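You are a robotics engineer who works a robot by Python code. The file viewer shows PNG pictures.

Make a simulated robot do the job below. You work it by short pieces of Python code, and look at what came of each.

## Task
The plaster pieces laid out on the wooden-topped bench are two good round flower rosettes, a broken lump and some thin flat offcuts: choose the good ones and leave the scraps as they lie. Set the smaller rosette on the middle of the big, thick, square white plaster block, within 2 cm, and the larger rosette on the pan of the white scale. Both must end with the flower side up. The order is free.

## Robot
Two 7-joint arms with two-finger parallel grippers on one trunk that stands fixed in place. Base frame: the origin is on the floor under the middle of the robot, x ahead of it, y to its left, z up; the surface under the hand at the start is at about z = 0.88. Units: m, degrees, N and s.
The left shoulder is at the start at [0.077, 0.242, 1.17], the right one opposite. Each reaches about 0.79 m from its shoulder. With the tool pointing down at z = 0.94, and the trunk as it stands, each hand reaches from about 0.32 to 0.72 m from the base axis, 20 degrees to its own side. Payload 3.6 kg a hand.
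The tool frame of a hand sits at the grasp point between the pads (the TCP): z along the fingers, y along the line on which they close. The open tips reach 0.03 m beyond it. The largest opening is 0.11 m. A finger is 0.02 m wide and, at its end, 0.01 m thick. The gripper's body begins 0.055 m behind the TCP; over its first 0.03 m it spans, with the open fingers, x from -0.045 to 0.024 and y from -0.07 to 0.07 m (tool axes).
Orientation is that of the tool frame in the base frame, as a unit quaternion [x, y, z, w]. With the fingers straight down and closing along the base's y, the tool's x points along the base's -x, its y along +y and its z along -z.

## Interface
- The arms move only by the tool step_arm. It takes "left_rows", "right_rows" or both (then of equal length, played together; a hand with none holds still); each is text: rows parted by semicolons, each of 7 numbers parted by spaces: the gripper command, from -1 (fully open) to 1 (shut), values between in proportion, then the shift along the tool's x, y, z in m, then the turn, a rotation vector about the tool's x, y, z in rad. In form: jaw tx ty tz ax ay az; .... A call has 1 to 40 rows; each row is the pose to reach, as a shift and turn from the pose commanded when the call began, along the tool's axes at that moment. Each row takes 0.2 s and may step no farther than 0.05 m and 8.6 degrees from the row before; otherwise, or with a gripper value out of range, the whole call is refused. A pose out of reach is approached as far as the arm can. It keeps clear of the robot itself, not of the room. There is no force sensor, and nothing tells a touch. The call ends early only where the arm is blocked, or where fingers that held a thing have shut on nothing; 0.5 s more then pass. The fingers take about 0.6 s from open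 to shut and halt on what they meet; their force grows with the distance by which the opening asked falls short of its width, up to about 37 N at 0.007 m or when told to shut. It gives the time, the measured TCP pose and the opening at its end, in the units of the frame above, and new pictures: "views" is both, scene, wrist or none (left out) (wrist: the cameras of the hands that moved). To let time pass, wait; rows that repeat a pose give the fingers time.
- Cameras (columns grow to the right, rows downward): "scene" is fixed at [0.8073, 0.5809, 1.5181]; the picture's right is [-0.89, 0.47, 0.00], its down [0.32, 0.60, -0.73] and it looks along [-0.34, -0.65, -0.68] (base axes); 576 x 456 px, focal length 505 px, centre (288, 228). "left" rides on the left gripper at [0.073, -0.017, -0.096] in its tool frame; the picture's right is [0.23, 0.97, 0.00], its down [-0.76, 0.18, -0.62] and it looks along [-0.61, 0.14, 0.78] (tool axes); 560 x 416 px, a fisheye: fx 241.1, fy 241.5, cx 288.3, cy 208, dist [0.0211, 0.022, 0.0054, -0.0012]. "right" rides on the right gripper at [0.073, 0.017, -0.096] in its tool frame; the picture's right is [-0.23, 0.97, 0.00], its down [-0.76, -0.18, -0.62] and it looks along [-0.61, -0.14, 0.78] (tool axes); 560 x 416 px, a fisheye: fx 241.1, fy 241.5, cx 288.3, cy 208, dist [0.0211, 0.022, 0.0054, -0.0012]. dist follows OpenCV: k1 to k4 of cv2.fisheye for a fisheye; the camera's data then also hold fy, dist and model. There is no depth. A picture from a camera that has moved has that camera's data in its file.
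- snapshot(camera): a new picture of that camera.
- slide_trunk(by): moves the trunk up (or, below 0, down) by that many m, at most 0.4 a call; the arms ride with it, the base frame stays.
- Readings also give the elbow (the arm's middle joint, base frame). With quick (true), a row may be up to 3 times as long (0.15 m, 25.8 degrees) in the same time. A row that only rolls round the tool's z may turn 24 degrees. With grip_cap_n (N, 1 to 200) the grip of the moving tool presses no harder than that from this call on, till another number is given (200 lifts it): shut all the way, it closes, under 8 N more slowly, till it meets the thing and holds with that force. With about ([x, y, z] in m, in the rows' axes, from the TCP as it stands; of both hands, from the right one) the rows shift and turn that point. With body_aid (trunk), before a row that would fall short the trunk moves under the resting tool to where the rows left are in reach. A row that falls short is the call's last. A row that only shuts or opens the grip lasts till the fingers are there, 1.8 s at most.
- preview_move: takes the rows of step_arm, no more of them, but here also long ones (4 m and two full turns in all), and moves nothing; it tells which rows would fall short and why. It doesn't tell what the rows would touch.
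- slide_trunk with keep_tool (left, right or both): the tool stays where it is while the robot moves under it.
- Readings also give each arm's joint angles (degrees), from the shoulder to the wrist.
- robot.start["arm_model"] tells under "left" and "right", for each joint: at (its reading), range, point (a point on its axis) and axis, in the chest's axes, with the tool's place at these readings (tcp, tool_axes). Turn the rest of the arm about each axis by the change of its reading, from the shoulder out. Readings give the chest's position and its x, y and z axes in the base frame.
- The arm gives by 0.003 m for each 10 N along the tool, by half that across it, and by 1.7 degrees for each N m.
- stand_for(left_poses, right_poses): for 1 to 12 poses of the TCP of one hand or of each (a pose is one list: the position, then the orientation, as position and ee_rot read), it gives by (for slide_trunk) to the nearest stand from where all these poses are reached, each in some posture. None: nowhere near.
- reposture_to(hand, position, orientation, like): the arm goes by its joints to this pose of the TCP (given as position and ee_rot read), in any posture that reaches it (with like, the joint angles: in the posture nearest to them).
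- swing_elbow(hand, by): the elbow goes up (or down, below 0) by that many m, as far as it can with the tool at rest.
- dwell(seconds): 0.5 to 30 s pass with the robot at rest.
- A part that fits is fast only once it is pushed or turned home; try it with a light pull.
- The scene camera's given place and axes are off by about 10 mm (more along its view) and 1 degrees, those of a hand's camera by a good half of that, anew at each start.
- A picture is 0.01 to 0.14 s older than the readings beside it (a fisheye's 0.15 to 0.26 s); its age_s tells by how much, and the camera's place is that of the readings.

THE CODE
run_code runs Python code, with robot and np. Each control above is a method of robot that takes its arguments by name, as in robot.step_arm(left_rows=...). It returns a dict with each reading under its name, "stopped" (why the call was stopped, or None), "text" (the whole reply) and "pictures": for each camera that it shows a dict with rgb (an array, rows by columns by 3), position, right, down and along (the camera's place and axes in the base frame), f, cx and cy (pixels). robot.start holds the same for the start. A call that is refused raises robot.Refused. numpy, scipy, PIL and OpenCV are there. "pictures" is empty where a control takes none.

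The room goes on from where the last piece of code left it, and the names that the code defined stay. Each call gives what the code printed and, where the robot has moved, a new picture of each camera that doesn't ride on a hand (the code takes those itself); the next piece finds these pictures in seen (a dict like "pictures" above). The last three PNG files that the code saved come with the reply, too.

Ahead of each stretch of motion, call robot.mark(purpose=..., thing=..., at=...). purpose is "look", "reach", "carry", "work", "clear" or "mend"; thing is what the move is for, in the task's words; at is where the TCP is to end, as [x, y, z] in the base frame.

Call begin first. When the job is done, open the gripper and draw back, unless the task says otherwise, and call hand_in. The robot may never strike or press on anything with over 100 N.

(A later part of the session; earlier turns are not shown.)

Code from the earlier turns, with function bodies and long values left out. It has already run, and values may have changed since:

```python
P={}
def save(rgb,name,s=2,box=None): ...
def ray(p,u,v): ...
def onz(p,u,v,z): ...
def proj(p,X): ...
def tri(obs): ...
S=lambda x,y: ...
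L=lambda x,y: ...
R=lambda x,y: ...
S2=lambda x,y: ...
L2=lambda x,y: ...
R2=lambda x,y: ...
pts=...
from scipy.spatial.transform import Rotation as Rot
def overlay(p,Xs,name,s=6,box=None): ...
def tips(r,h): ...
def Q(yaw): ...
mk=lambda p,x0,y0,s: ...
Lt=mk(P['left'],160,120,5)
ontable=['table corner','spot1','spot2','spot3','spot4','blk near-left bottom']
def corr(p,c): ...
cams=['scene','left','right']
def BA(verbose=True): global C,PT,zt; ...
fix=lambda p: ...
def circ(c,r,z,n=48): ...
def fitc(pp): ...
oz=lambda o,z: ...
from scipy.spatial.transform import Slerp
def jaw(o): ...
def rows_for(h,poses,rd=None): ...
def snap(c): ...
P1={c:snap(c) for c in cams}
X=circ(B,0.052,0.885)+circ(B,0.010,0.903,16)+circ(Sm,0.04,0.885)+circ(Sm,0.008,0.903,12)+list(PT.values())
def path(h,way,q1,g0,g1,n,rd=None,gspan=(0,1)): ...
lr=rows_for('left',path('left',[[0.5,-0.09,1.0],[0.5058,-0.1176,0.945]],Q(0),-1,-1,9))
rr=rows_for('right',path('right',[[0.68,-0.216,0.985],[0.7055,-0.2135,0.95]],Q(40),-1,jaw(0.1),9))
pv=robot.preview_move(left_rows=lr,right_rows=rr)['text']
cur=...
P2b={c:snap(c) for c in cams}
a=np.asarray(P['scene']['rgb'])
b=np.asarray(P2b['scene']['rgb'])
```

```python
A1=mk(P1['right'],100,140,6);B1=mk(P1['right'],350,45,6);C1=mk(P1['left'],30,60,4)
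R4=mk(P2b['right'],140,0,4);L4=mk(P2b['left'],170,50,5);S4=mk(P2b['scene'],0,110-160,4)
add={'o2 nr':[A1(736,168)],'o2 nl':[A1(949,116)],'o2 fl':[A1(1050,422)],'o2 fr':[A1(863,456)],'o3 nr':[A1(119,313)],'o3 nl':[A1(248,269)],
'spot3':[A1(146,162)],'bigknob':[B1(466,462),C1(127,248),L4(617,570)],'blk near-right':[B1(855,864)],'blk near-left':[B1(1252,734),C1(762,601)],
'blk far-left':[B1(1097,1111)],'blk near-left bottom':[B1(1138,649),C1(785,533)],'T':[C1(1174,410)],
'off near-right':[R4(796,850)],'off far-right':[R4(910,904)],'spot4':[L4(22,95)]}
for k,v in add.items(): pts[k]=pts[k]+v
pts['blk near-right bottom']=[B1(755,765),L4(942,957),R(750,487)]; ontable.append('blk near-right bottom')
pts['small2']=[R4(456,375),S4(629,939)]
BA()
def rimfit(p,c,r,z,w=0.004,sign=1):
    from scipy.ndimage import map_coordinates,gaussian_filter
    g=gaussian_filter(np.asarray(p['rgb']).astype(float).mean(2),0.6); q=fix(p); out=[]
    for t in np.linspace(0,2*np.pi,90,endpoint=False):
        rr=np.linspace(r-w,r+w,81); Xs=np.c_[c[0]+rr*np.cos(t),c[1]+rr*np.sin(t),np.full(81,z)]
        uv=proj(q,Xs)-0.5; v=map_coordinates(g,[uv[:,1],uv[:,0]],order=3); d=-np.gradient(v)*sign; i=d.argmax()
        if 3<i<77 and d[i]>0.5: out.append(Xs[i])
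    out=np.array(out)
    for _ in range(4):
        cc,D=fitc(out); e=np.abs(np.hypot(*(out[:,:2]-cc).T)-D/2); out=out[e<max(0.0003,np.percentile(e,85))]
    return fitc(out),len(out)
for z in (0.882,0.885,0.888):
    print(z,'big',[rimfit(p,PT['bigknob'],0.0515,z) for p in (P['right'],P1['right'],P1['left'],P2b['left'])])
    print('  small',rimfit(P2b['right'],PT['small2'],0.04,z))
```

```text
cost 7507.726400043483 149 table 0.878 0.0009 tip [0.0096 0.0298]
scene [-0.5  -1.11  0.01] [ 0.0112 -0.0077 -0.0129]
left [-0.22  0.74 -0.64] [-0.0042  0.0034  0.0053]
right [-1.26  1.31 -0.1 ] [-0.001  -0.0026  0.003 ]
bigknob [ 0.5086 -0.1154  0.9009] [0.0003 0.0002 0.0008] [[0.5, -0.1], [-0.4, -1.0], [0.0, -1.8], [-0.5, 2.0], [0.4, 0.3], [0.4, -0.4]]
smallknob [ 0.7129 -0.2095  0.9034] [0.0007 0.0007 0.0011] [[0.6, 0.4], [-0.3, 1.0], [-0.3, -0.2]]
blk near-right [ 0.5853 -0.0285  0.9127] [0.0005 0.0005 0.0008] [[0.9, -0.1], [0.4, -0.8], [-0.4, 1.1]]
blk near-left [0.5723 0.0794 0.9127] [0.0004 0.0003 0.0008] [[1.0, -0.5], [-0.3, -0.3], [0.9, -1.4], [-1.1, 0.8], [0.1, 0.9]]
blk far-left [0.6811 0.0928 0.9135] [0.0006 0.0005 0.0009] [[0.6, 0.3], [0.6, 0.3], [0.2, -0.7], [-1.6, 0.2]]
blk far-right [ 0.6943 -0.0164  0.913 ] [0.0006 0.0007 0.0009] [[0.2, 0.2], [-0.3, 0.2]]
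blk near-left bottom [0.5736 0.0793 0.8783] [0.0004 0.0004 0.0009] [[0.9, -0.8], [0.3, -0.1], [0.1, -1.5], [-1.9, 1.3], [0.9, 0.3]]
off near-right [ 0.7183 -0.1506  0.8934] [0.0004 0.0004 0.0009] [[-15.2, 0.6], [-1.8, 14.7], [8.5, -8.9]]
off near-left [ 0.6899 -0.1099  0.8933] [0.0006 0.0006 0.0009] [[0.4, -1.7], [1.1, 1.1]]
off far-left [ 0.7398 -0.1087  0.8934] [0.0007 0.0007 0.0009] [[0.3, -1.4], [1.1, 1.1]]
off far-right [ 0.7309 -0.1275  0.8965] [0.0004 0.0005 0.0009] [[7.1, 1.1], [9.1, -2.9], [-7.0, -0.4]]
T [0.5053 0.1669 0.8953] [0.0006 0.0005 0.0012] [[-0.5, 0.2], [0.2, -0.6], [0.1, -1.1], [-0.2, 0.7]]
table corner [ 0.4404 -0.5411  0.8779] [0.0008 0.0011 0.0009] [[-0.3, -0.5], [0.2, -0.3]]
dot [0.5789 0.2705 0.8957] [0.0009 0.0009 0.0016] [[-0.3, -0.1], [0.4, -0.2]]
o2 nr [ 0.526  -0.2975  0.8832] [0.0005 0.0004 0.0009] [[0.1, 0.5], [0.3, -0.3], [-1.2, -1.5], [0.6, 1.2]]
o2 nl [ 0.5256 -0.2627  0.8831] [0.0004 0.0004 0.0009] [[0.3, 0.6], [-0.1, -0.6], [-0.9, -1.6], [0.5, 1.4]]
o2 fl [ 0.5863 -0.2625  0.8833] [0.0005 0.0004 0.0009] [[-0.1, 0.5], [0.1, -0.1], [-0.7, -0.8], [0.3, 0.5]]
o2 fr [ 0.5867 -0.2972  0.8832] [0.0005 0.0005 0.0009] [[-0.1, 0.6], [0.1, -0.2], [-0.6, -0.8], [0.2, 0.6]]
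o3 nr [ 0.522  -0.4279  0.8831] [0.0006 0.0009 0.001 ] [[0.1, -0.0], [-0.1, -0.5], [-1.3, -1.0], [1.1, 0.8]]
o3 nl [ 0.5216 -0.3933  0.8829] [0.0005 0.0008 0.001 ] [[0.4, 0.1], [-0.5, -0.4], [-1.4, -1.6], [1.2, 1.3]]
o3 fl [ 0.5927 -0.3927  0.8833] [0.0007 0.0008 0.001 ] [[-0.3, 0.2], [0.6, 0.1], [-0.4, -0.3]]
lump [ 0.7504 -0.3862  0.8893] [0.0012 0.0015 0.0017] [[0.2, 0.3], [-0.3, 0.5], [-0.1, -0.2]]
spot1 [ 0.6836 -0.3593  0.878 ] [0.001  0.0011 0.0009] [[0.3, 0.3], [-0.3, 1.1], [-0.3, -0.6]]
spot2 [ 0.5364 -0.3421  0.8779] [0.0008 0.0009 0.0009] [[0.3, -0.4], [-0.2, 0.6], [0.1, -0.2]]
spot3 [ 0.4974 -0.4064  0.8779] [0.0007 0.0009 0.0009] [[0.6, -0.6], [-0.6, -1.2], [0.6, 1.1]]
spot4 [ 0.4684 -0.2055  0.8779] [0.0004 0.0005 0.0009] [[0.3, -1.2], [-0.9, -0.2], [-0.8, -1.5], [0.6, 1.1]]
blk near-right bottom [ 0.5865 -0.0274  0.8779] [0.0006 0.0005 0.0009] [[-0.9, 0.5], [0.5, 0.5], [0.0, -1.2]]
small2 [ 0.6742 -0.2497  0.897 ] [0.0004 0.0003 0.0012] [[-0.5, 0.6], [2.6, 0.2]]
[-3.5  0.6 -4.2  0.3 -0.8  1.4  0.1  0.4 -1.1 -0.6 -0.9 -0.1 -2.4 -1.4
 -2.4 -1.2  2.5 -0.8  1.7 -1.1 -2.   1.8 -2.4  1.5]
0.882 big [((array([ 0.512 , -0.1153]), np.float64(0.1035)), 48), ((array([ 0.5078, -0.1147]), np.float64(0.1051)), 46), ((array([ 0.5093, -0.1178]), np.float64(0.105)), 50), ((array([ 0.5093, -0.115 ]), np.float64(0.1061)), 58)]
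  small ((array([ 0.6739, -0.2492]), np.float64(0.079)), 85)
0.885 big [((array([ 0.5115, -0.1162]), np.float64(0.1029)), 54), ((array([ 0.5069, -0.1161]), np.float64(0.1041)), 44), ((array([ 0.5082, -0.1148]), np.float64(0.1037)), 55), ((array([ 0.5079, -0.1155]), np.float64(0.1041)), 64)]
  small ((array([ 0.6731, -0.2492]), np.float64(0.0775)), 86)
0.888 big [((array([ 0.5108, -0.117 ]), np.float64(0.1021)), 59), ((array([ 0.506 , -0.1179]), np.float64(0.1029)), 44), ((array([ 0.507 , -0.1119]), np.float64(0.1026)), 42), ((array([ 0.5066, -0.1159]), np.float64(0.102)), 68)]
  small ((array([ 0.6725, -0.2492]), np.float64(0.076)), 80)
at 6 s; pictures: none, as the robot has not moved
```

```python
a=pts['off near-right'].pop(); b=pts['off far-right'].pop()
pts['off far-right'].append(a); pts['off far-left'].append(b)
BA()
for z in (0.882,0.885,0.888):
    print(z,'big',[rimfit(p,PT['bigknob'],0.0515,z) for p in (P['right'],P1['right'],P1['left'],P2b['left'])])
    print('  small',rimfit(P2b['right'],PT['small2'],0.04,z))
```

```text
cost 156.2576958394413 149 table 0.8792 0.0009 tip [0.0096 0.0298]
scene [ 0.42 -0.54 -0.18] [ 0.0034  0.0036 -0.0003]
left [ 0.17  0.34 -0.49] [-0.0042  0.0036  0.0052]
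right [-0.02  0.61 -0.08] [-0.0004  0.0014  0.0019]
bigknob [ 0.5063 -0.117   0.903 ] [0.0003 0.0002 0.0008] [[-0.2, 0.1], [-0.3, 0.0], [0.6, -0.1], [-0.2, 0.7], [-0.3, 0.9], [0.3, -1.1]]
smallknob [ 0.7067 -0.2128  0.9026] [0.0006 0.0007 0.0011] [[0.3, 0.2], [-0.0, 0.0], [-0.1, 0.3]]
blk near-right [ 0.5828 -0.0318  0.9125] [0.0005 0.0005 0.0008] [[0.0, 0.0], [0.2, 0.2], [-0.2, -0.2]]
blk near-left [0.5709 0.0767 0.9122] [0.0004 0.0003 0.0008] [[0.3, 0.2], [-0.2, 0.3], [0.9, -0.4], [-0.4, -0.5], [-0.5, 0.7]]
blk far-left [0.678  0.088  0.9124] [0.0005 0.0005 0.0009] [[-0.3, -0.2], [0.1, -0.1], [0.5, -0.1], [-0.3, -0.3]]
blk far-right [ 0.6899 -0.0193  0.9125] [0.0006 0.0007 0.0009] [[-0.2, 0.0], [0.1, -0.3]]
blk near-left bottom [0.5713 0.0763 0.8791] [0.0004 0.0004 0.0009] [[0.4, -0.5], [0.3, 0.3], [0.5, -0.4], [-0.7, 0.4], [-0.0, 0.1]]
off near-right [ 0.6844 -0.1485  0.8864] [0.0006 0.0006 0.0009] [[0.4, -0.0], [-0.0, 0.5]]
off near-left [ 0.6849 -0.1147  0.8866] [0.0006 0.0006 0.0009] [[0.1, 0.2], [-0.1, 0.0]]
off far-left [ 0.7348 -0.1146  0.8865] [0.0004 0.0005 0.0009] [[-0.4, 0.0], [-0.2, 0.4], [0.3, -0.2]]
off far-right [ 0.734  -0.1485  0.8866] [0.0004 0.0004 0.0009] [[0.2, 0.2], [-0.0, -0.0], [-0.1, 0.0]]
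T [0.5034 0.1643 0.8967] [0.0006 0.0005 0.0012] [[0.1, 0.4], [0.3, -0.2], [0.4, -0.5], [-0.6, 0.3]]
table corner [ 0.4319 -0.5463  0.8792] [0.0008 0.0011 0.0009] [[-0.2, 0.0], [-0.0, -0.1]]
dot [0.5772 0.266  0.8962] [0.0009 0.0009 0.0016] [[-0.1, -0.0], [0.1, -0.1]]
o2 nr [ 0.5211 -0.2982  0.887 ] [0.0004 0.0004 0.0009] [[-0.2, 0.2], [0.3, 0.0], [-0.2, -0.3], [-0.0, 0.1]]
o2 nl [ 0.521  -0.2637  0.8869] [0.0004 0.0004 0.0009] [[0.0, 0.3], [-0.2, -0.2], [0.0, -0.4], [0.0, 0.3]]
o2 fl [ 0.5803 -0.2637  0.8869] [0.0005 0.0004 0.0009] [[-0.2, -0.2], [-0.0, -0.2], [0.2, 0.1], [-0.0, -0.0]]
o2 fr [ 0.5805 -0.298   0.8869] [0.0005 0.0005 0.0009] [[-0.1, -0.0], [0.1, -0.2], [0.4, 0.0], [-0.3, 0.1]]
o3 nr [ 0.5163 -0.4281  0.887 ] [0.0006 0.0009 0.001 ] [[-0.1, 0.0], [0.1, -0.2], [-0.3, 0.0], [0.2, 0.0]]
o3 nl [ 0.5161 -0.3935  0.8869] [0.0005 0.0008 0.001 ] [[0.1, 0.1], [-0.3, -0.2], [-0.3, -0.5], [0.3, 0.5]]
o3 fl [ 0.5853 -0.3936  0.887 ] [0.0006 0.0008 0.001 ] [[-0.1, -0.3], [0.5, -0.3], [-0.0, 0.2]]
lump [ 0.7424 -0.389   0.8892] [0.0012 0.0015 0.0017] [[0.0, 0.0], [0.1, -0.4], [0.0, 0.4]]
spot1 [ 0.6759 -0.3616  0.8791] [0.0009 0.0011 0.0009] [[0.2, -0.0], [-0.1, 0.3], [-0.0, -0.0]]
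spot2 [ 0.5301 -0.3449  0.8791] [0.0008 0.001  0.0009] [[0.2, -0.2], [-0.0, 0.0], [0.1, 0.2]]
spot3 [ 0.4928 -0.4091  0.8792] [0.0007 0.0009 0.0009] [[-0.1, 0.1], [0.1, 0.2], [-0.1, -0.2]]
spot4 [ 0.4659 -0.2065  0.8792] [0.0004 0.0005 0.0009] [[-0.4, -0.2], [-0.1, 0.7], [0.2, 0.5], [0.1, -0.6]]
blk near-right bottom [ 0.5834 -0.0313  0.8793] [0.0006 0.0005 0.0009] [[-0.5, 0.0], [0.4, -0.0], [0.0, 0.1]]
small2 [ 0.6734 -0.2507  0.9003] [0.0004 0.0003 0.0012] [[0.1, -0.1], [-0.3, -0.0]]
[-0.8 -0.4 -1.2 -0.8  0.3  0.   0.6 -1.1  0.5  0.9  0.7  1.6 -0.9 -0.3
 -1.  -0.2  1.4 -0.6  0.8 -0.8 -0.5  0.3 -0.7  0.1]
0.882 big [((array([ 0.5072, -0.117 ]), np.float64(0.1039)), 55), ((array([ 0.5073, -0.1153]), np.float64(0.1058)), 53), ((array([ 0.5073, -0.1207]), np.float64(0.1058)), 48), ((array([ 0.5083, -0.1163]), np.float64(0.1056)), 54)]
  small ((array([ 0.6738, -0.2509]), np.float64(0.0804)), 88)
0.885 big [((array([ 0.5066, -0.1179]), np.float64(0.1032)), 60), ((array([ 0.5062, -0.1168]), np.float64(0.1043)), 57), ((array([ 0.5061, -0.1176]), np.float64(0.1046)), 60), ((array([ 0.507 , -0.1167]), np.float64(0.1036)), 58)]
  small ((array([ 0.6732, -0.2508]), np.float64(0.0789)), 88)
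0.888 big [((array([ 0.506 , -0.1187]), np.float64(0.1022)), 58), ((array([ 0.505 , -0.1184]), np.float64(0.1026)), 63), ((array([ 0.5048, -0.1145]), np.float64(0.1031)), 58), ((array([ 0.5057, -0.1171]), np.float64(0.1016)), 61)]
  small ((array([ 0.6725, -0.2508]), np.float64(0.0773)), 88)
at 6 s; pictures: none, as the robot has not moved
```

```python
robot.mark(purpose='reach',thing='larger rosette',at=[0.5066,-0.1168,0.9098])
cur=robot.step_arm(left_rows=rows_for('left',path('left',[[0.5066,-0.1168,0.935],[0.5066,-0.1168,0.9098]],Q(0),-1,-1,5)))
print(cur['text'])
P3={c:snap(c) for c in cams}
overlay(fix(P3['left']),circ([0.5066,-0.1168],0.0518,0.885),'l.png',5,(160,70,420,270))
save(P3['scene']['rgb'],'s.png',8,(200,160,320,250))
```

```text
clock: 7.3
left_position: [0.5071, -0.1153, 0.9093]
left_ee_rot: [-0.001, 1.0, 0.0, -0.002]
left_opening: 0.1099
left_joint angles: [133.0, -9.2, -97.5, 72.8, 147.2, -104.6, 112.8]
left_elbow: [0.4313, 0.1656, 1.1083]
right_position: [0.705, -0.2141, 0.9489]
right_ee_rot: [-0.342, 0.94, 0.002, 0.0]
right_opening: 0.101
right_joint angles: [125.3, 19.5, -90.0, 46.4, 143.1, -128.8, 34.0]
right_elbow: [0.4404, -0.3174, 1.0722]
left joints allow a turn about the tool's z of: [320.0, -70.0]
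trunk travel left (down, up): [-0.116, 0.647]
chest position: [0.1286, -0.0, 1.0022]
chest axes: [[0.9341, 0.0, -0.357], [0.0, 1.0, 0.0001], [0.357, -0.0001, 0.9341]]
at 7 s; pictures: scene, l.png, s.png
```

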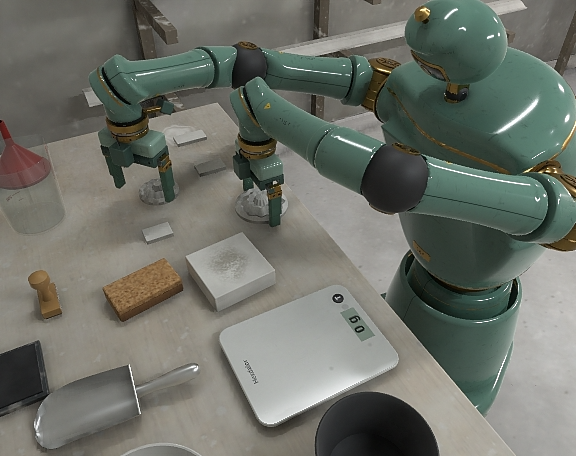

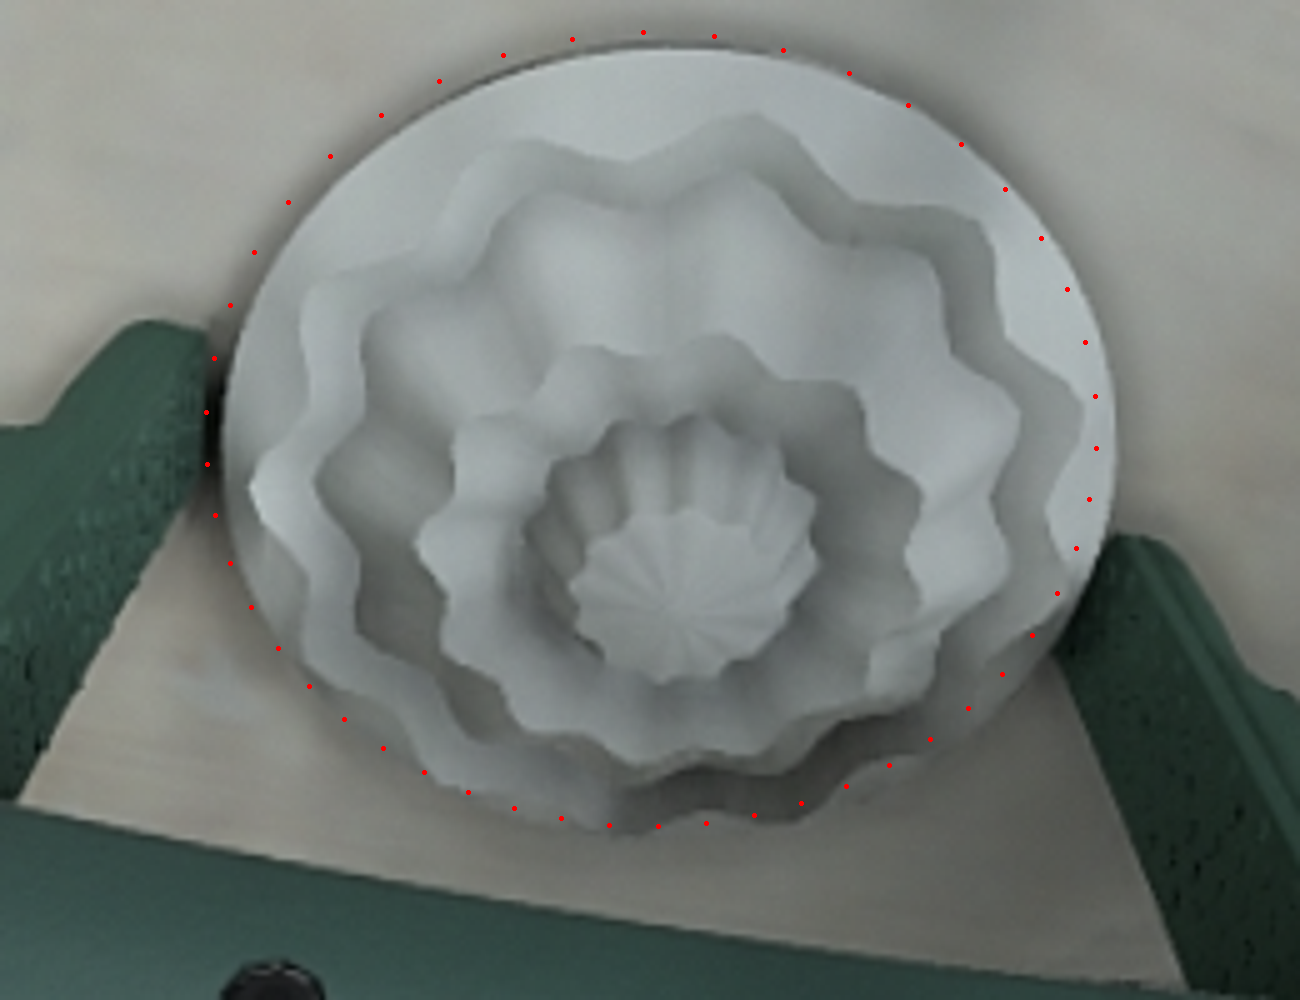

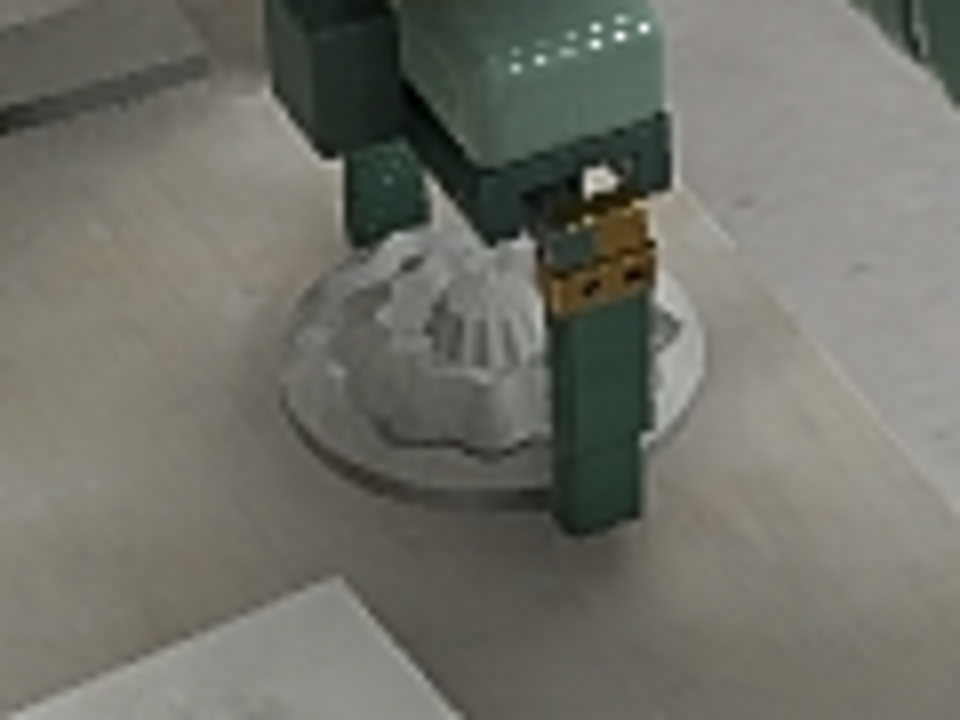

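```python
cur=robot.step_arm(left_rows='1 0 0 0 0 0 0',grip_cap_n=22)
print(cur['text']); graspL=cur
P4={c:snap(c) for c in cams}
save(P4['left']['rgb'],'l.png',4,(160,70,420,270))
print(rimfit(P4['right'],PT['small2'],0.04,0.885))
```

```text
clock: 7.8
left_position: [0.5073, -0.1156, 0.9096]
left_ee_rot: [-0.001, 1.0, 0.001, -0.002]
left_opening: 0.1026
left_joint angles: [133.0, -9.3, -97.5, 72.6, 147.3, -104.7, 112.8]
left_elbow: [0.4313, 0.1656, 1.1083]
right_position: [0.705, -0.2141, 0.9488]
right_ee_rot: [-0.341, 0.94, 0.001, 0.001]
right_opening: 0.101
right_joint angles: [125.3, 19.5, -90.0, 46.4, 143.1, -128.8, 34.0]
right_elbow: [0.4404, -0.3174, 1.0722]
left joints allow a turn about the tool's z of: [320.0, -70.0]
trunk travel left (down, up): [-0.116, 0.647]
chest position: [0.1287, -0.0001, 1.0021]
chest axes: [[0.9341, 0.0, -0.3571], [0.0, 1.0, 0.0002], [0.3571, -0.0001, 0.9341]]
((array([ 0.6738, -0.2509]), np.float64(0.0787)), 76)
at 8 s; pictures: scene, l.png
```

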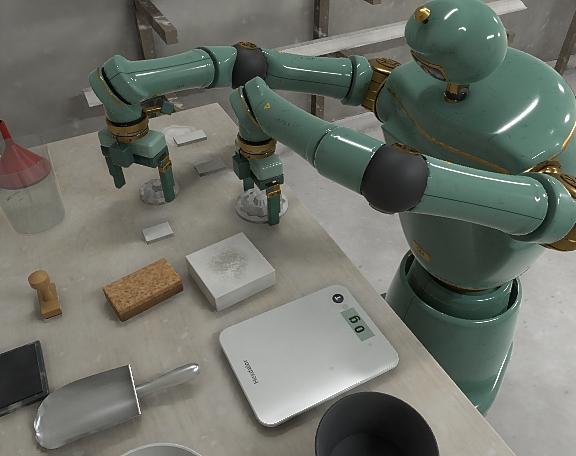

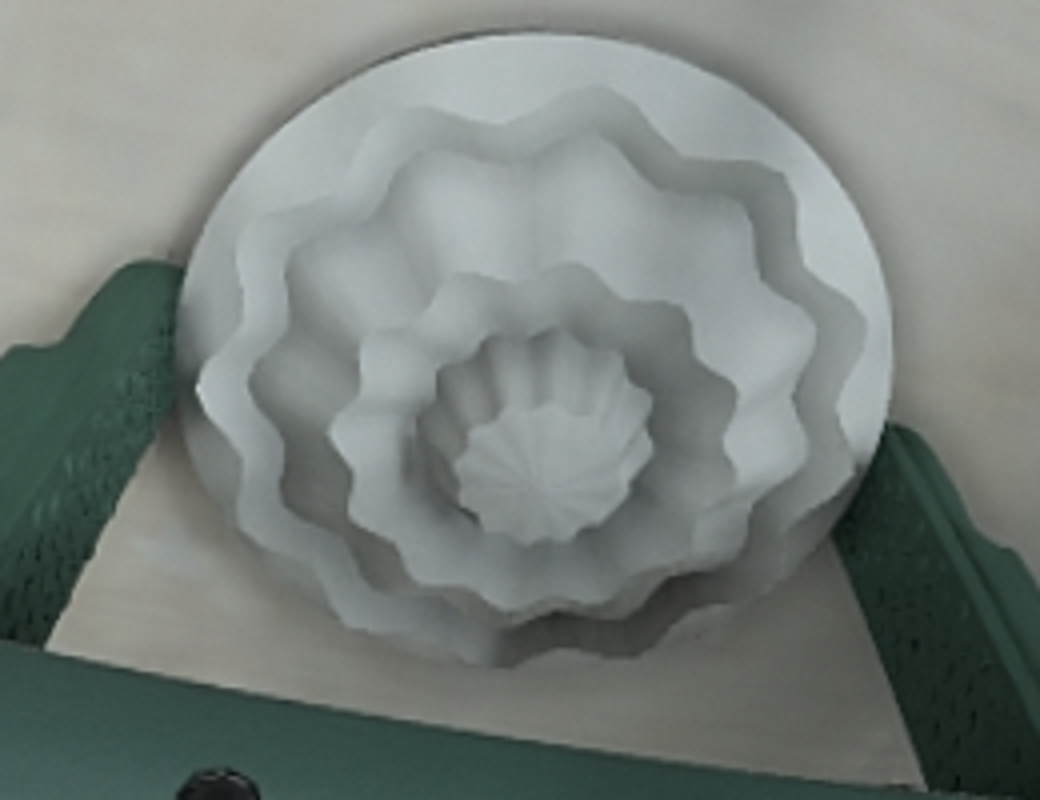

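```python
pl=path('left',[[0.507,-0.116,1.02],[0.51,0.02,0.98],[0.6,0.218,1.0],[0.602,0.218,0.945]],Q(0),1,1,15)
for g,p,q in pl: print(p.round(3))
lr=rows_for('left',pl)
pv=robot.preview_move(left_rows=lr)['text'];print(pv)
if pv.startswith('every row'):
    robot.mark(purpose='carry',thing='larger rosette',at=[0.602,0.218,0.927])
    cur=robot.step_arm(left_rows=lr); print(cur['text'])
    P5={c:snap(c) for c in cams}
    save(P5['left']['rgb'],'l.png',4,(140,0,440,270))
    save(P5['scene']['rgb'],'s.png',5,(200,250,420,440))
    save(P['scene']['rgb'],'s0.png',10,(310,275,410,385))
```

```text
[ 0.507 -0.115  0.919]
[ 0.507 -0.112  0.936]
[ 0.508 -0.101  0.956]
[ 0.511 -0.078  0.972]
[ 0.517 -0.047  0.982]
[ 0.524 -0.013  0.987]
[0.533 0.023 0.988]
[0.543 0.059 0.988]
[0.554 0.095 0.986]
[0.565 0.128 0.983]
[0.577 0.158 0.979]
[0.587 0.184 0.973]
[0.595 0.204 0.965]
[0.601 0.216 0.954]
[0.602 0.218 0.945]
every row is in reach
clock: 11.2
left_position: [0.6025, 0.2178, 0.9446]
left_ee_rot: [0.003, 1.0, -0.001, 0.0]
left_opening: 0.1025
left_joint angles: [131.6, 38.4, -95.7, 87.0, 147.5, -121.3, 90.2]
left_elbow: [0.3931, 0.4128, 1.0876]
right_position: [0.7051, -0.2139, 0.9488]
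right_ee_rot: [-0.342, 0.94, 0.002, 0.001]
right_opening: 0.101
right_joint angles: [125.3, 19.5, -90.0, 46.4, 143.1, -128.8, 34.0]
right_elbow: [0.4404, -0.3174, 1.0722]
left joints allow a turn about the tool's z of: [290.0, -110.0]
trunk travel left (down, up): [-0.116, 0.647]
chest position: [0.1287, 0.0002, 1.0022]
chest axes: [[0.9341, 0.0, -0.357], [0.0, 1.0, -0.0001], [0.357, 0.0001, 0.9341]]
at 11 s; pictures: scene, l.png, s.png, s0.png
```

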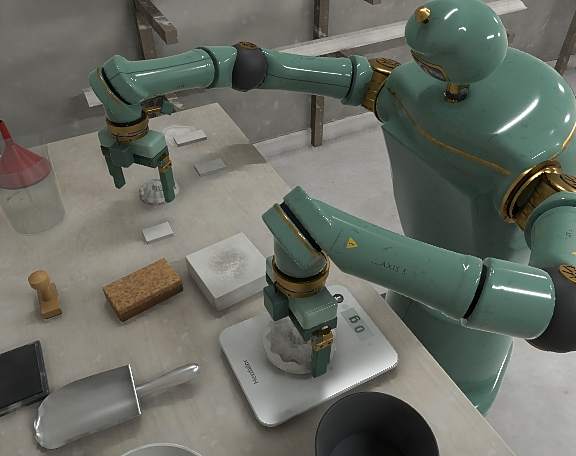

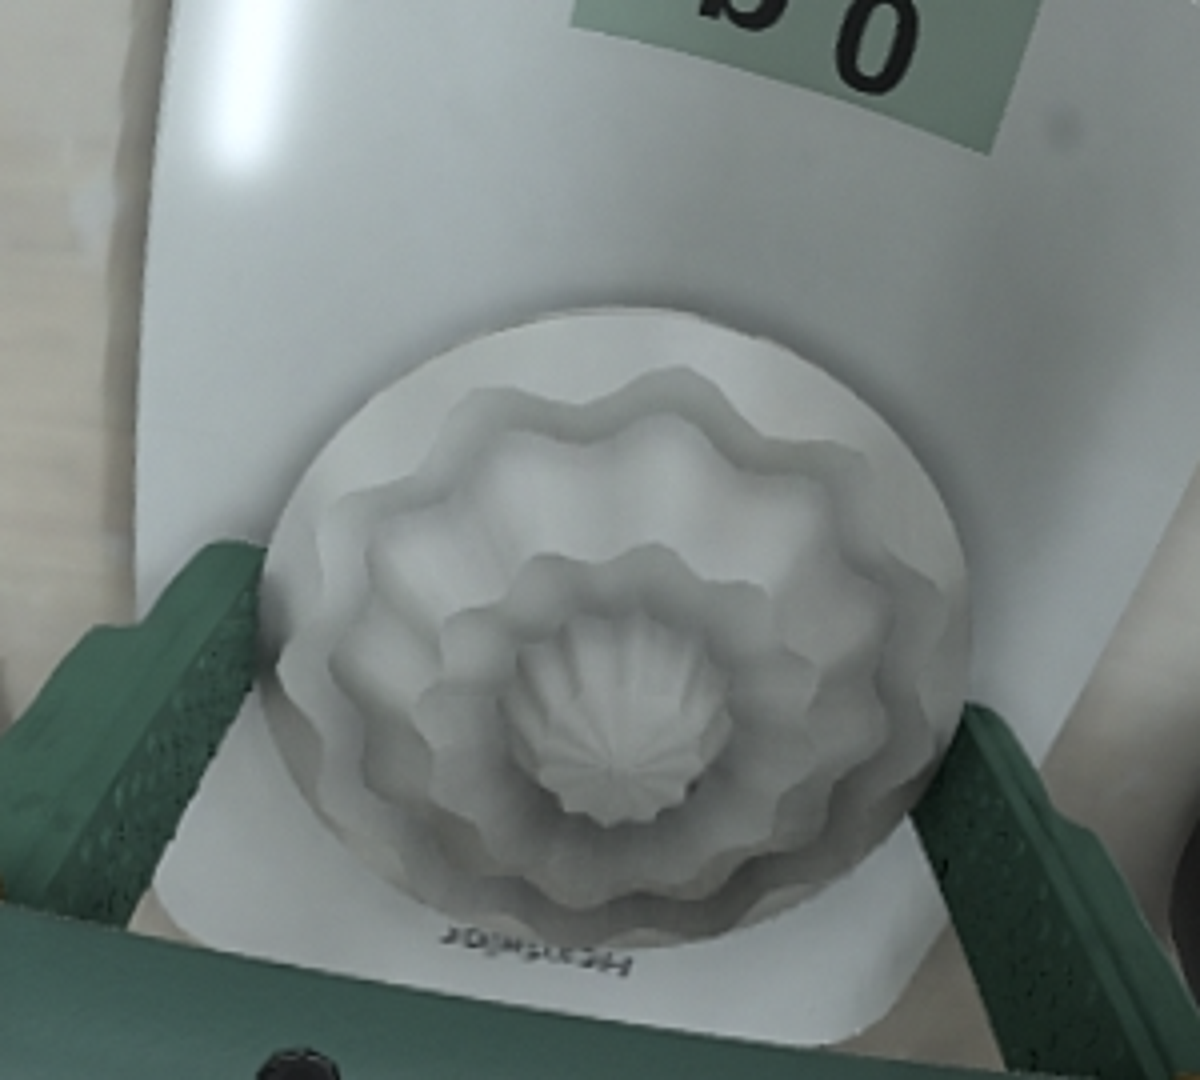

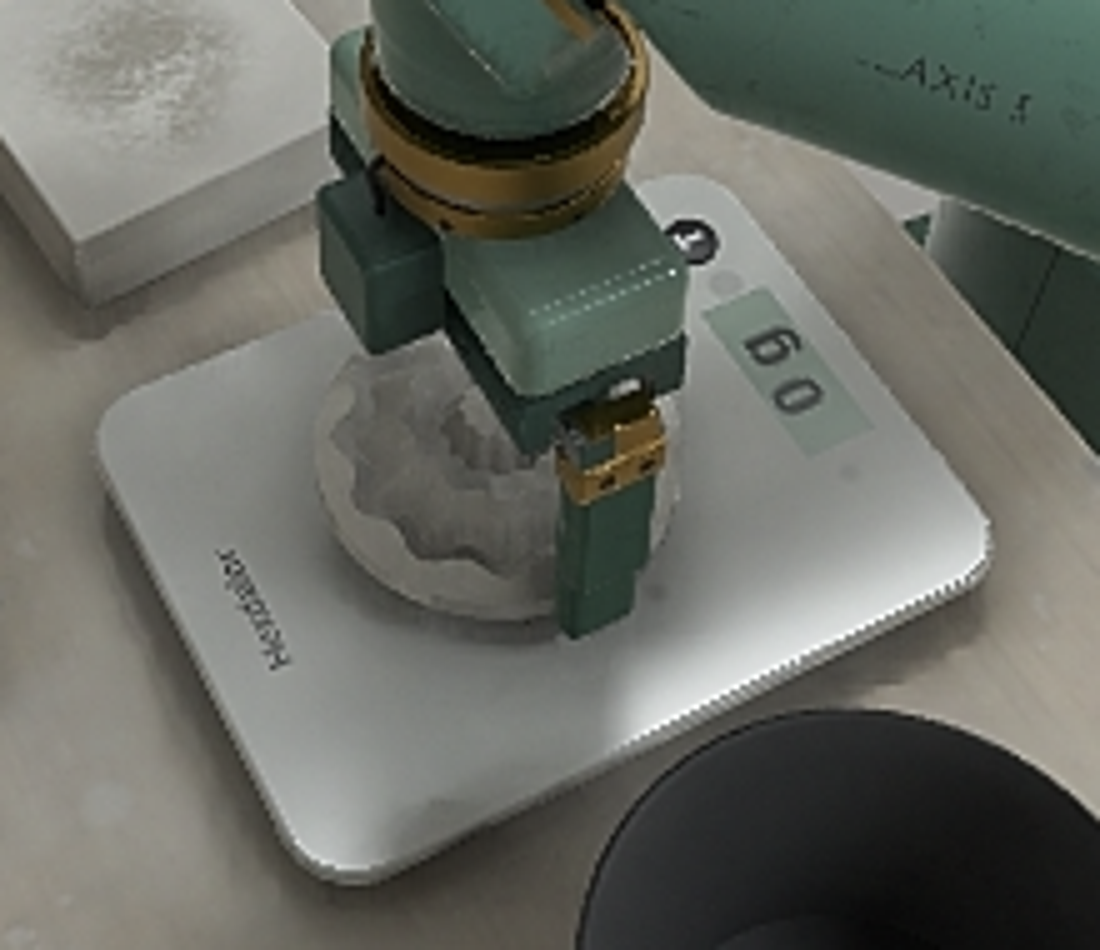

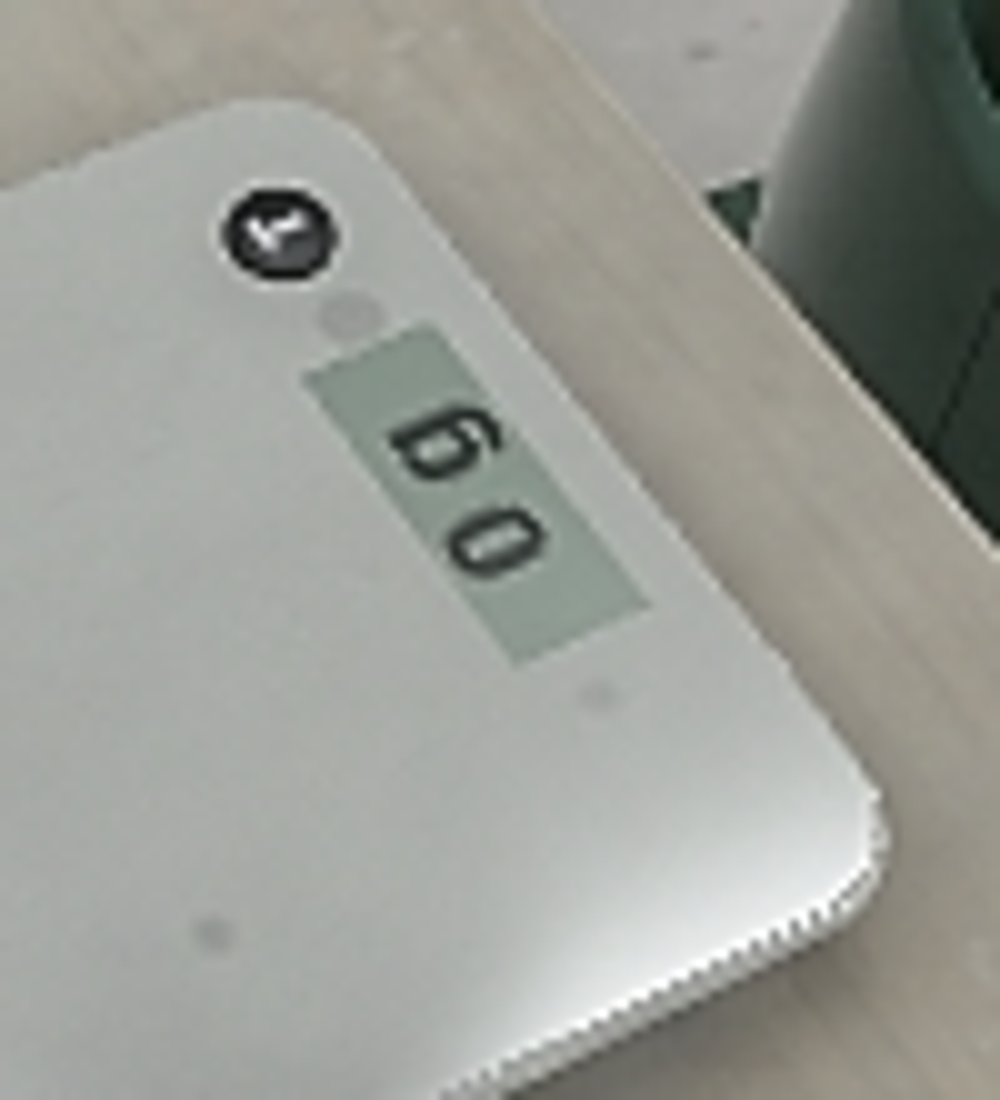

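```python
L5=mk(P5['left'],140,0,4);S5=mk(P['scene'],310,275,10)
tf=lambda obs:tri([(fix(p),u,v) for p,u,v in obs])
for o in ([L5(569,25),S5(299,374),Lt(793,33)],[L5(990,156),S5(519,669),Lt(956,77)],[L5(1064,128),S5(597,694),Lt(988,62)]):
    print(tf(o),tf(o[:2])[0])
```

```text
(array([0.51594827, 0.19022917, 0.8977875 ]), [array([-3.3, -2.1]), array([0.1, 0.7]), array([0.5, 0.5])]) [0.51759994 0.19232736 0.90277225]
(array([0.51572415, 0.25010754, 0.8978919 ]), [array([-2.1, -2.5]), array([-0.1,  0.3]), array([0.6, 0.7])]) [0.51671783 0.25097798 0.9002578 ]
(array([0.50759206, 0.25905445, 0.89767218]), [array([-2.3, -2.6]), array([0.2, 0.3]), array([0.4, 0.9])]) [0.50891956 0.2597914  0.90027094]
at 11 s; pictures: none, as the robot has not moved
```

```python
robot.mark(purpose='carry',thing='larger rosette',at=[0.602,0.218,0.928])
cur=robot.step_arm(left_rows=rows_for('left',path('left',[[0.6022,0.218,0.9278]],Q(0),1,1,4)))
print(cur['text'])
P6={c:snap(c) for c in cams}
save(P6['left']['rgb'],'l.png',4,(140,0,440,270))
save(P6['scene']['rgb'],'s.png',5,(200,250,420,440))
print(rimfit(P6['right'],PT['small2'],0.04,0.885))
```

```text
clock: 12.5
left_position: [0.6033, 0.2183, 0.9282]
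left_ee_rot: [0.0, 1.0, -0.001, -0.002]
left_opening: 0.1025
left_joint angles: [129.7, 38.8, -95.6, 87.9, 145.1, -119.5, 89.9]
left_elbow: [0.3944, 0.4151, 1.079]
right_position: [0.7049, -0.2139, 0.949]
right_ee_rot: [-0.342, 0.94, 0.002, 0.001]
right_opening: 0.101
right_joint angles: [125.3, 19.5, -90.0, 46.4, 143.1, -128.8, 34.0]
right_elbow: [0.4404, -0.3174, 1.0722]
left joints allow a turn about the tool's z of: [290.0, -110.0]
trunk travel left (down, up): [-0.116, 0.647]
chest position: [0.1285, 0.0002, 1.0023]
chest axes: [[0.9342, 0.0, -0.3568], [0.0, 1.0, -0.0001], [0.3568, 0.0001, 0.9342]]
((array([ 0.6737, -0.2509]), np.float64(0.0788)), 70)
at 12 s; pictures: scene, l.png, s.png
```

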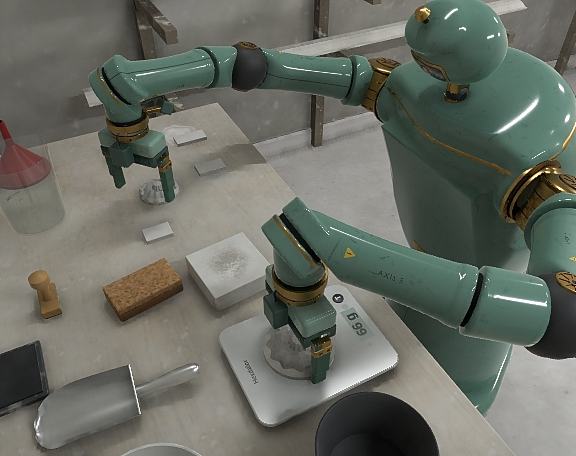

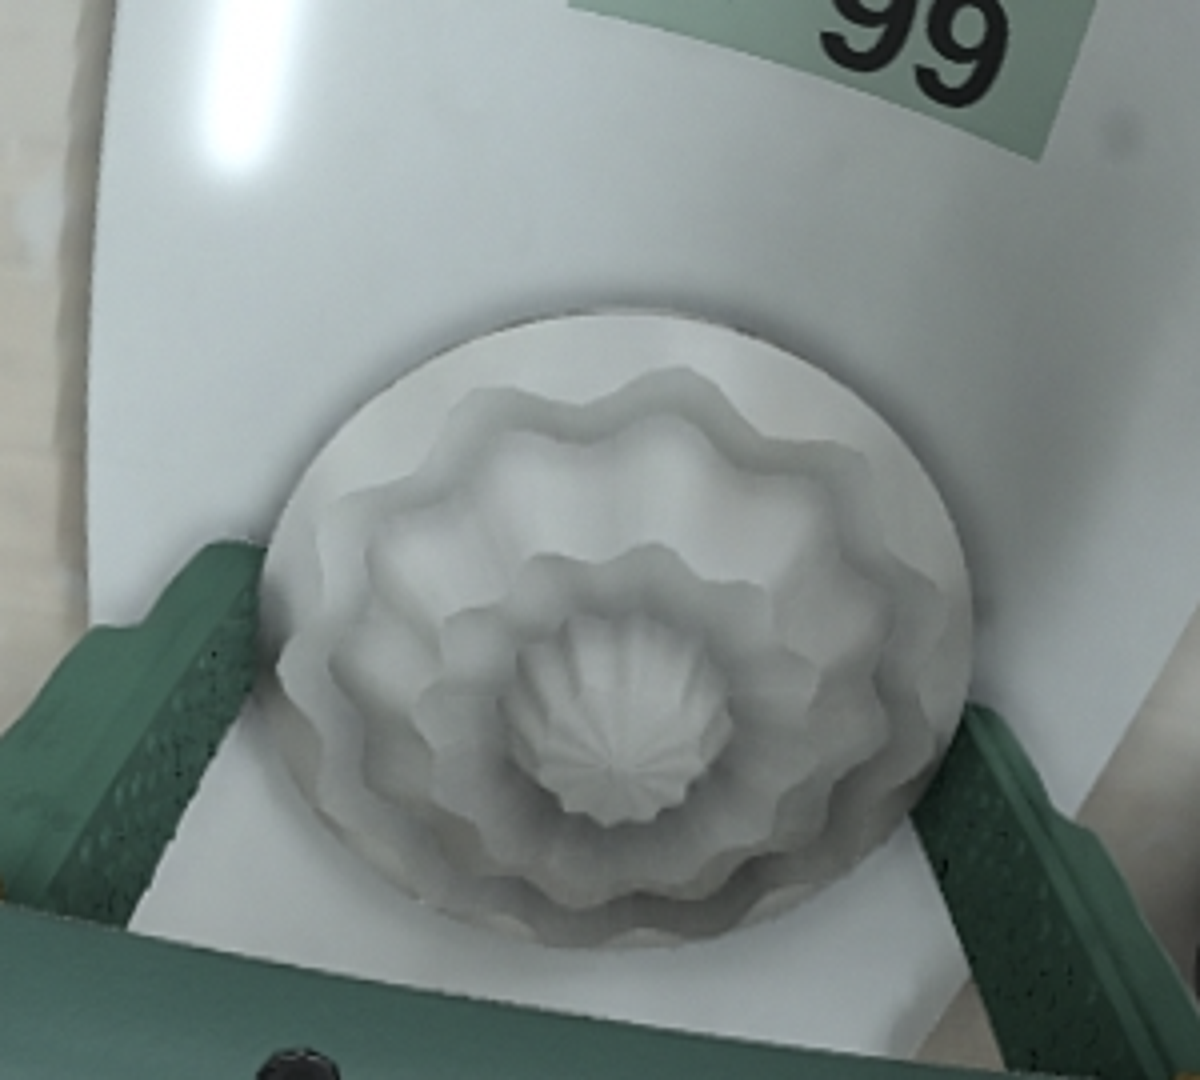

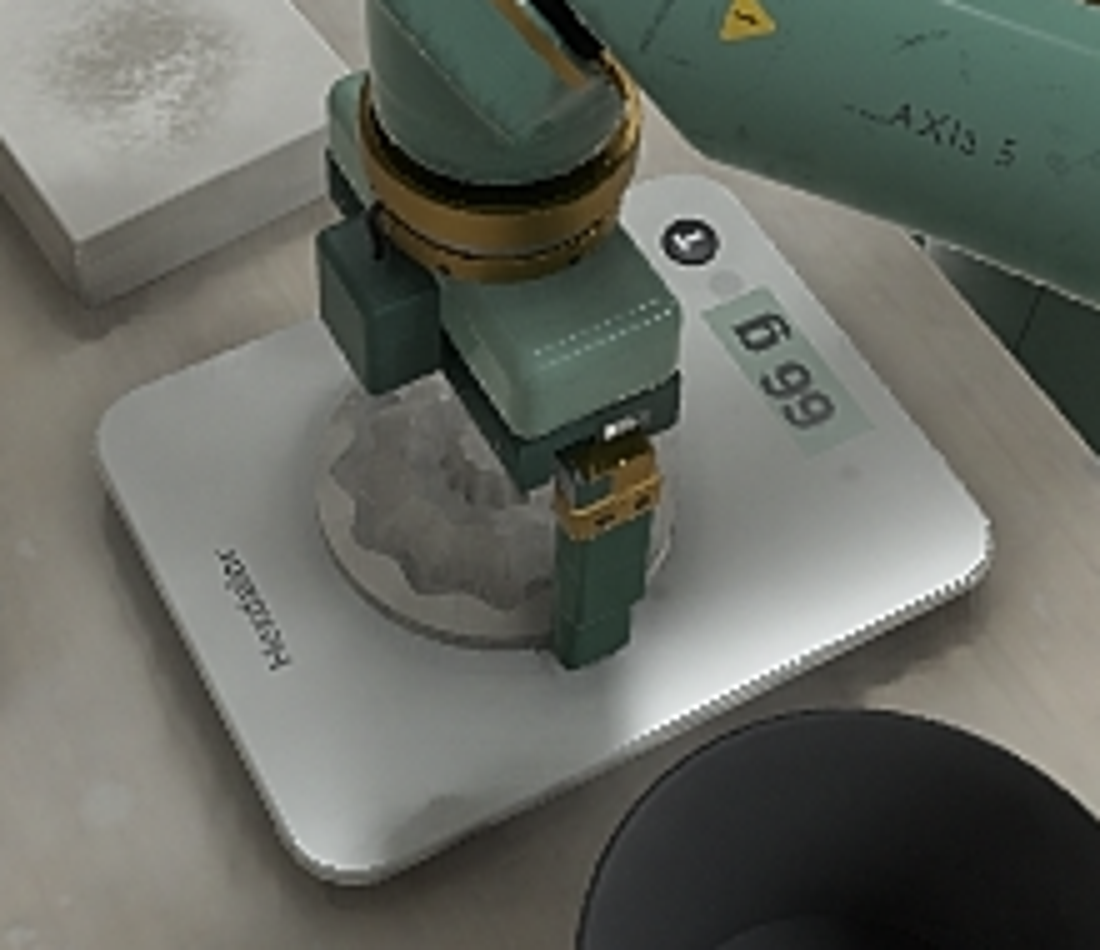

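```python
robot.mark(purpose='clear',thing='larger rosette',at=[0.53,0.235,1.03])
p0=np.array(cur['left_position'])
lr='-1 0 0 0 0 0 0;'+rows_for('left',path('left',[p0+[0,0,0.05],p0+[0,0,0.09],[0.53,0.235,1.03]],Q(0),-1,-1,7))
print(robot.preview_move(left_rows=lr)['text'])
cur=robot.step_arm(left_rows=lr); print(cur['stopped'],cur['left_position'],cur['left_opening'])
(c2,D2),n=rimfit(snap('right'),PT['small2'],0.04,0.885); print(c2,D2,n)
if n>50 and np.hypot(*(c2-[0.6736,-0.2509]))<0.002:
    robot.mark(purpose='reach',thing='smaller rosette',at=[0.6736,-0.2509,0.9098])
    cur=robot.step_arm(right_rows=rows_for('right',path('right',[[0.6736,-0.2509,0.949],[0.6736,-0.2509,0.94],[0.6736,-0.2509,0.9098]],Q(40),jaw(0.1),jaw(0.1),7)))
    print(cur['text'])
P7={c:snap(c) for c in cams}
overlay(fix(P7['right']),circ([0.6736,-0.2509],0.0394,0.885),'r.png',5,(160,70,420,270))
```

```text
every row is in reach
None [0.5293, 0.2352, 1.0295] 0.1101
[ 0.674  -0.2508] 0.0784 70
clock: 16.6
left_position: [0.5298, 0.2352, 1.0298]
left_ee_rot: [-0.005, 1.0, 0.002, 0.006]
left_opening: 0.1101
left_joint angles: [152.0, 44.3, -104.5, 97.2, 164.2, -125.9, 97.0]
left_elbow: [0.3313, 0.4396, 1.1508]
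right_position: [0.6722, -0.2497, 0.9111]
right_ee_rot: [-0.341, 0.94, -0.002, -0.002]
right_opening: 0.101
right_joint angles: [122.3, 32.5, -90.0, 66.4, 139.3, -123.8, 37.5]
right_elbow: [0.4204, -0.3874, 1.053]
right joints allow a turn about the tool's z of: [160.0, -230.0]
trunk travel left (down, up): [-0.116, 0.647]
chest position: [0.1286, 0.0007, 1.0028]
chest axes: [[0.9338, 0.0, -0.3579], [0.0, 1.0, 0.0], [0.3579, 0.0, 0.9338]]
at 17 s; pictures: scene, r.png
```

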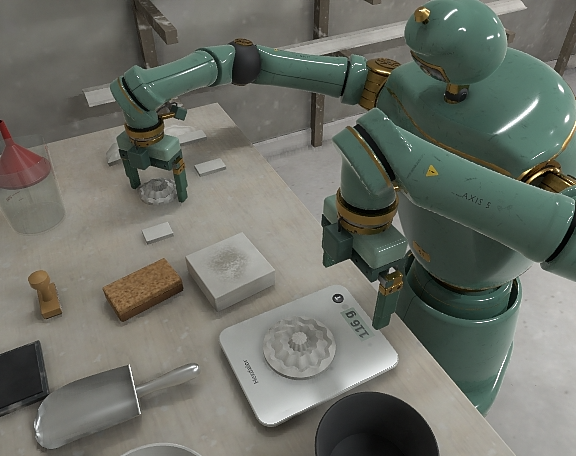

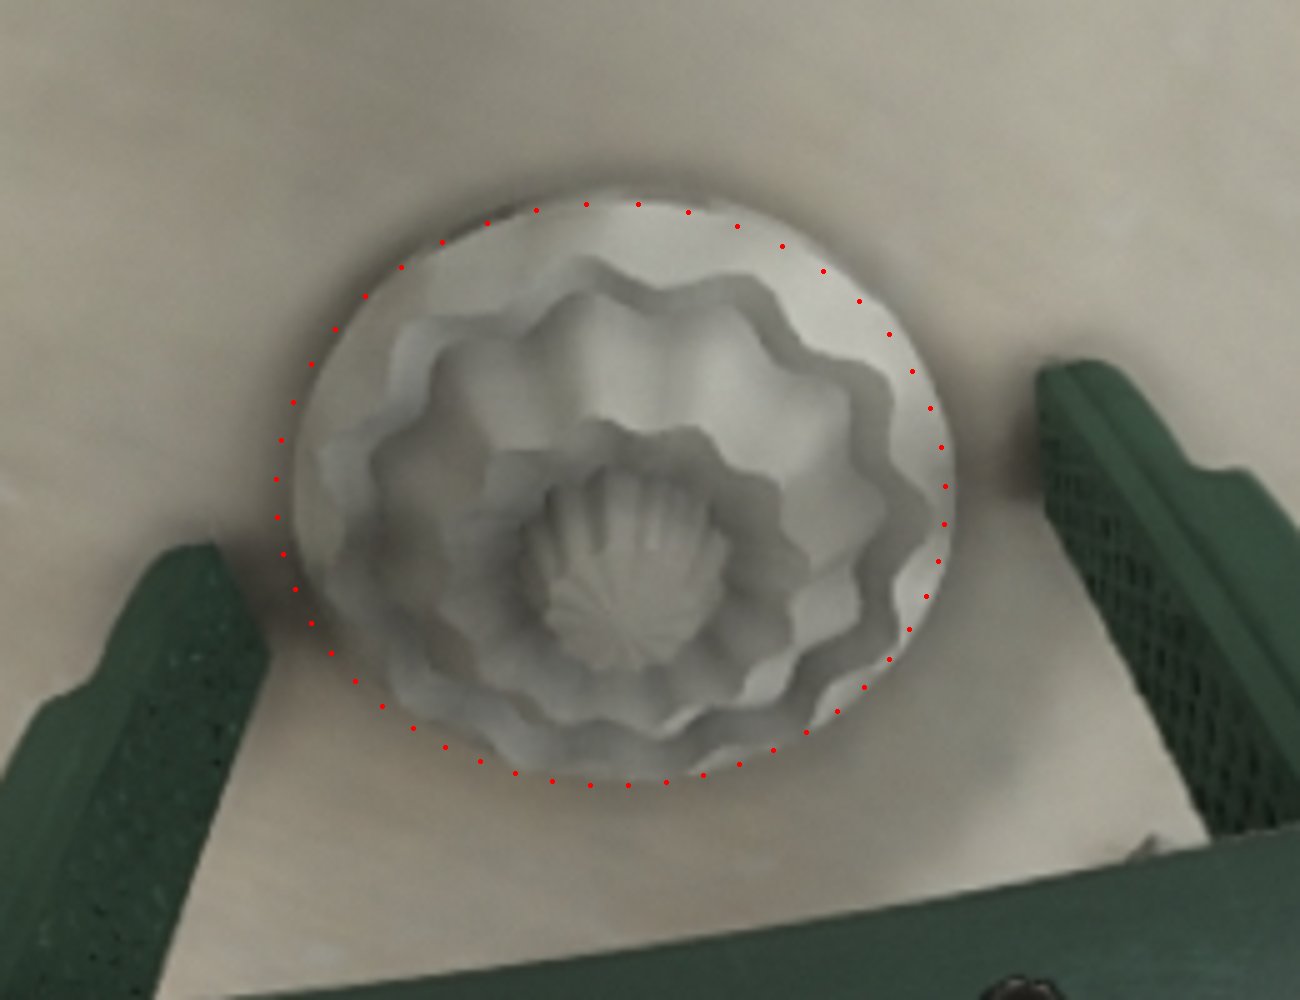

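```python
cur=robot.step_arm(right_rows='%.3f 0 0 0.0013 0 0 0;1 0 0 0.0013 0 0 0'%jaw(0.09),grip_cap_n=20)
print(cur['text']); graspR=cur
P8={c:snap(c) for c in cams}
save(P8['right']['rgb'],'r.png',4,(160,70,420,270))
BC=np.mean([PT['blk '+k] for k in ('near-right','near-left','far-left','far-right')],0);print(BC)
pr=path('right',[[0.672,-0.25,1.0],[0.655,-0.13,0.985],[BC[0],BC[1],1.0],[BC[0],BC[1],0.96]],Q(40),1,1,13)
for g,p,q in pr: print(p.round(3))
rr=rows_for('right',pr)
print(robot.preview_move(right_rows=rr)['text'])
```

```text
clock: 18.0
left_position: [0.5296, 0.2352, 1.0298]
left_ee_rot: [-0.005, 1.0, 0.002, 0.006]
left_opening: 0.1101
left_joint angles: [152.0, 44.3, -104.5, 97.3, 164.2, -125.9, 97.0]
left_elbow: [0.3313, 0.4396, 1.1508]
right_position: [0.6712, -0.25, 0.9098]
right_ee_rot: [-0.341, 0.94, -0.001, -0.003]
right_opening: 0.079
right_joint angles: [122.2, 32.5, -89.9, 66.0, 139.4, -123.8, 37.3]
right_elbow: [0.423, -0.383, 1.0499]
right joints allow a turn about the tool's z of: [160.0, -230.0]
trunk travel left (down, up): [-0.116, 0.647]
chest position: [0.1284, 0.0006, 1.0029]
chest axes: [[0.9339, 0.0, -0.3577], [0.0001, 1.0, 0.0], [0.3577, -0.0001, 0.9339]]
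[0.63040703 0.02842709 0.91239278]
[ 0.671 -0.249  0.919]
[ 0.671 -0.245  0.936]
[ 0.669 -0.231  0.955]
[ 0.666 -0.207  0.97 ]
[ 0.661 -0.176  0.979]
[ 0.656 -0.142  0.984]
[ 0.651 -0.107  0.987]
[ 0.646 -0.073  0.987]
[ 0.641 -0.041  0.986]
[ 0.637 -0.013  0.983]
[0.633 0.01  0.977]
[0.631 0.025 0.969]
[0.63  0.028 0.96 ]
every row is in reach
at 18 s; pictures: scene, r.png
```

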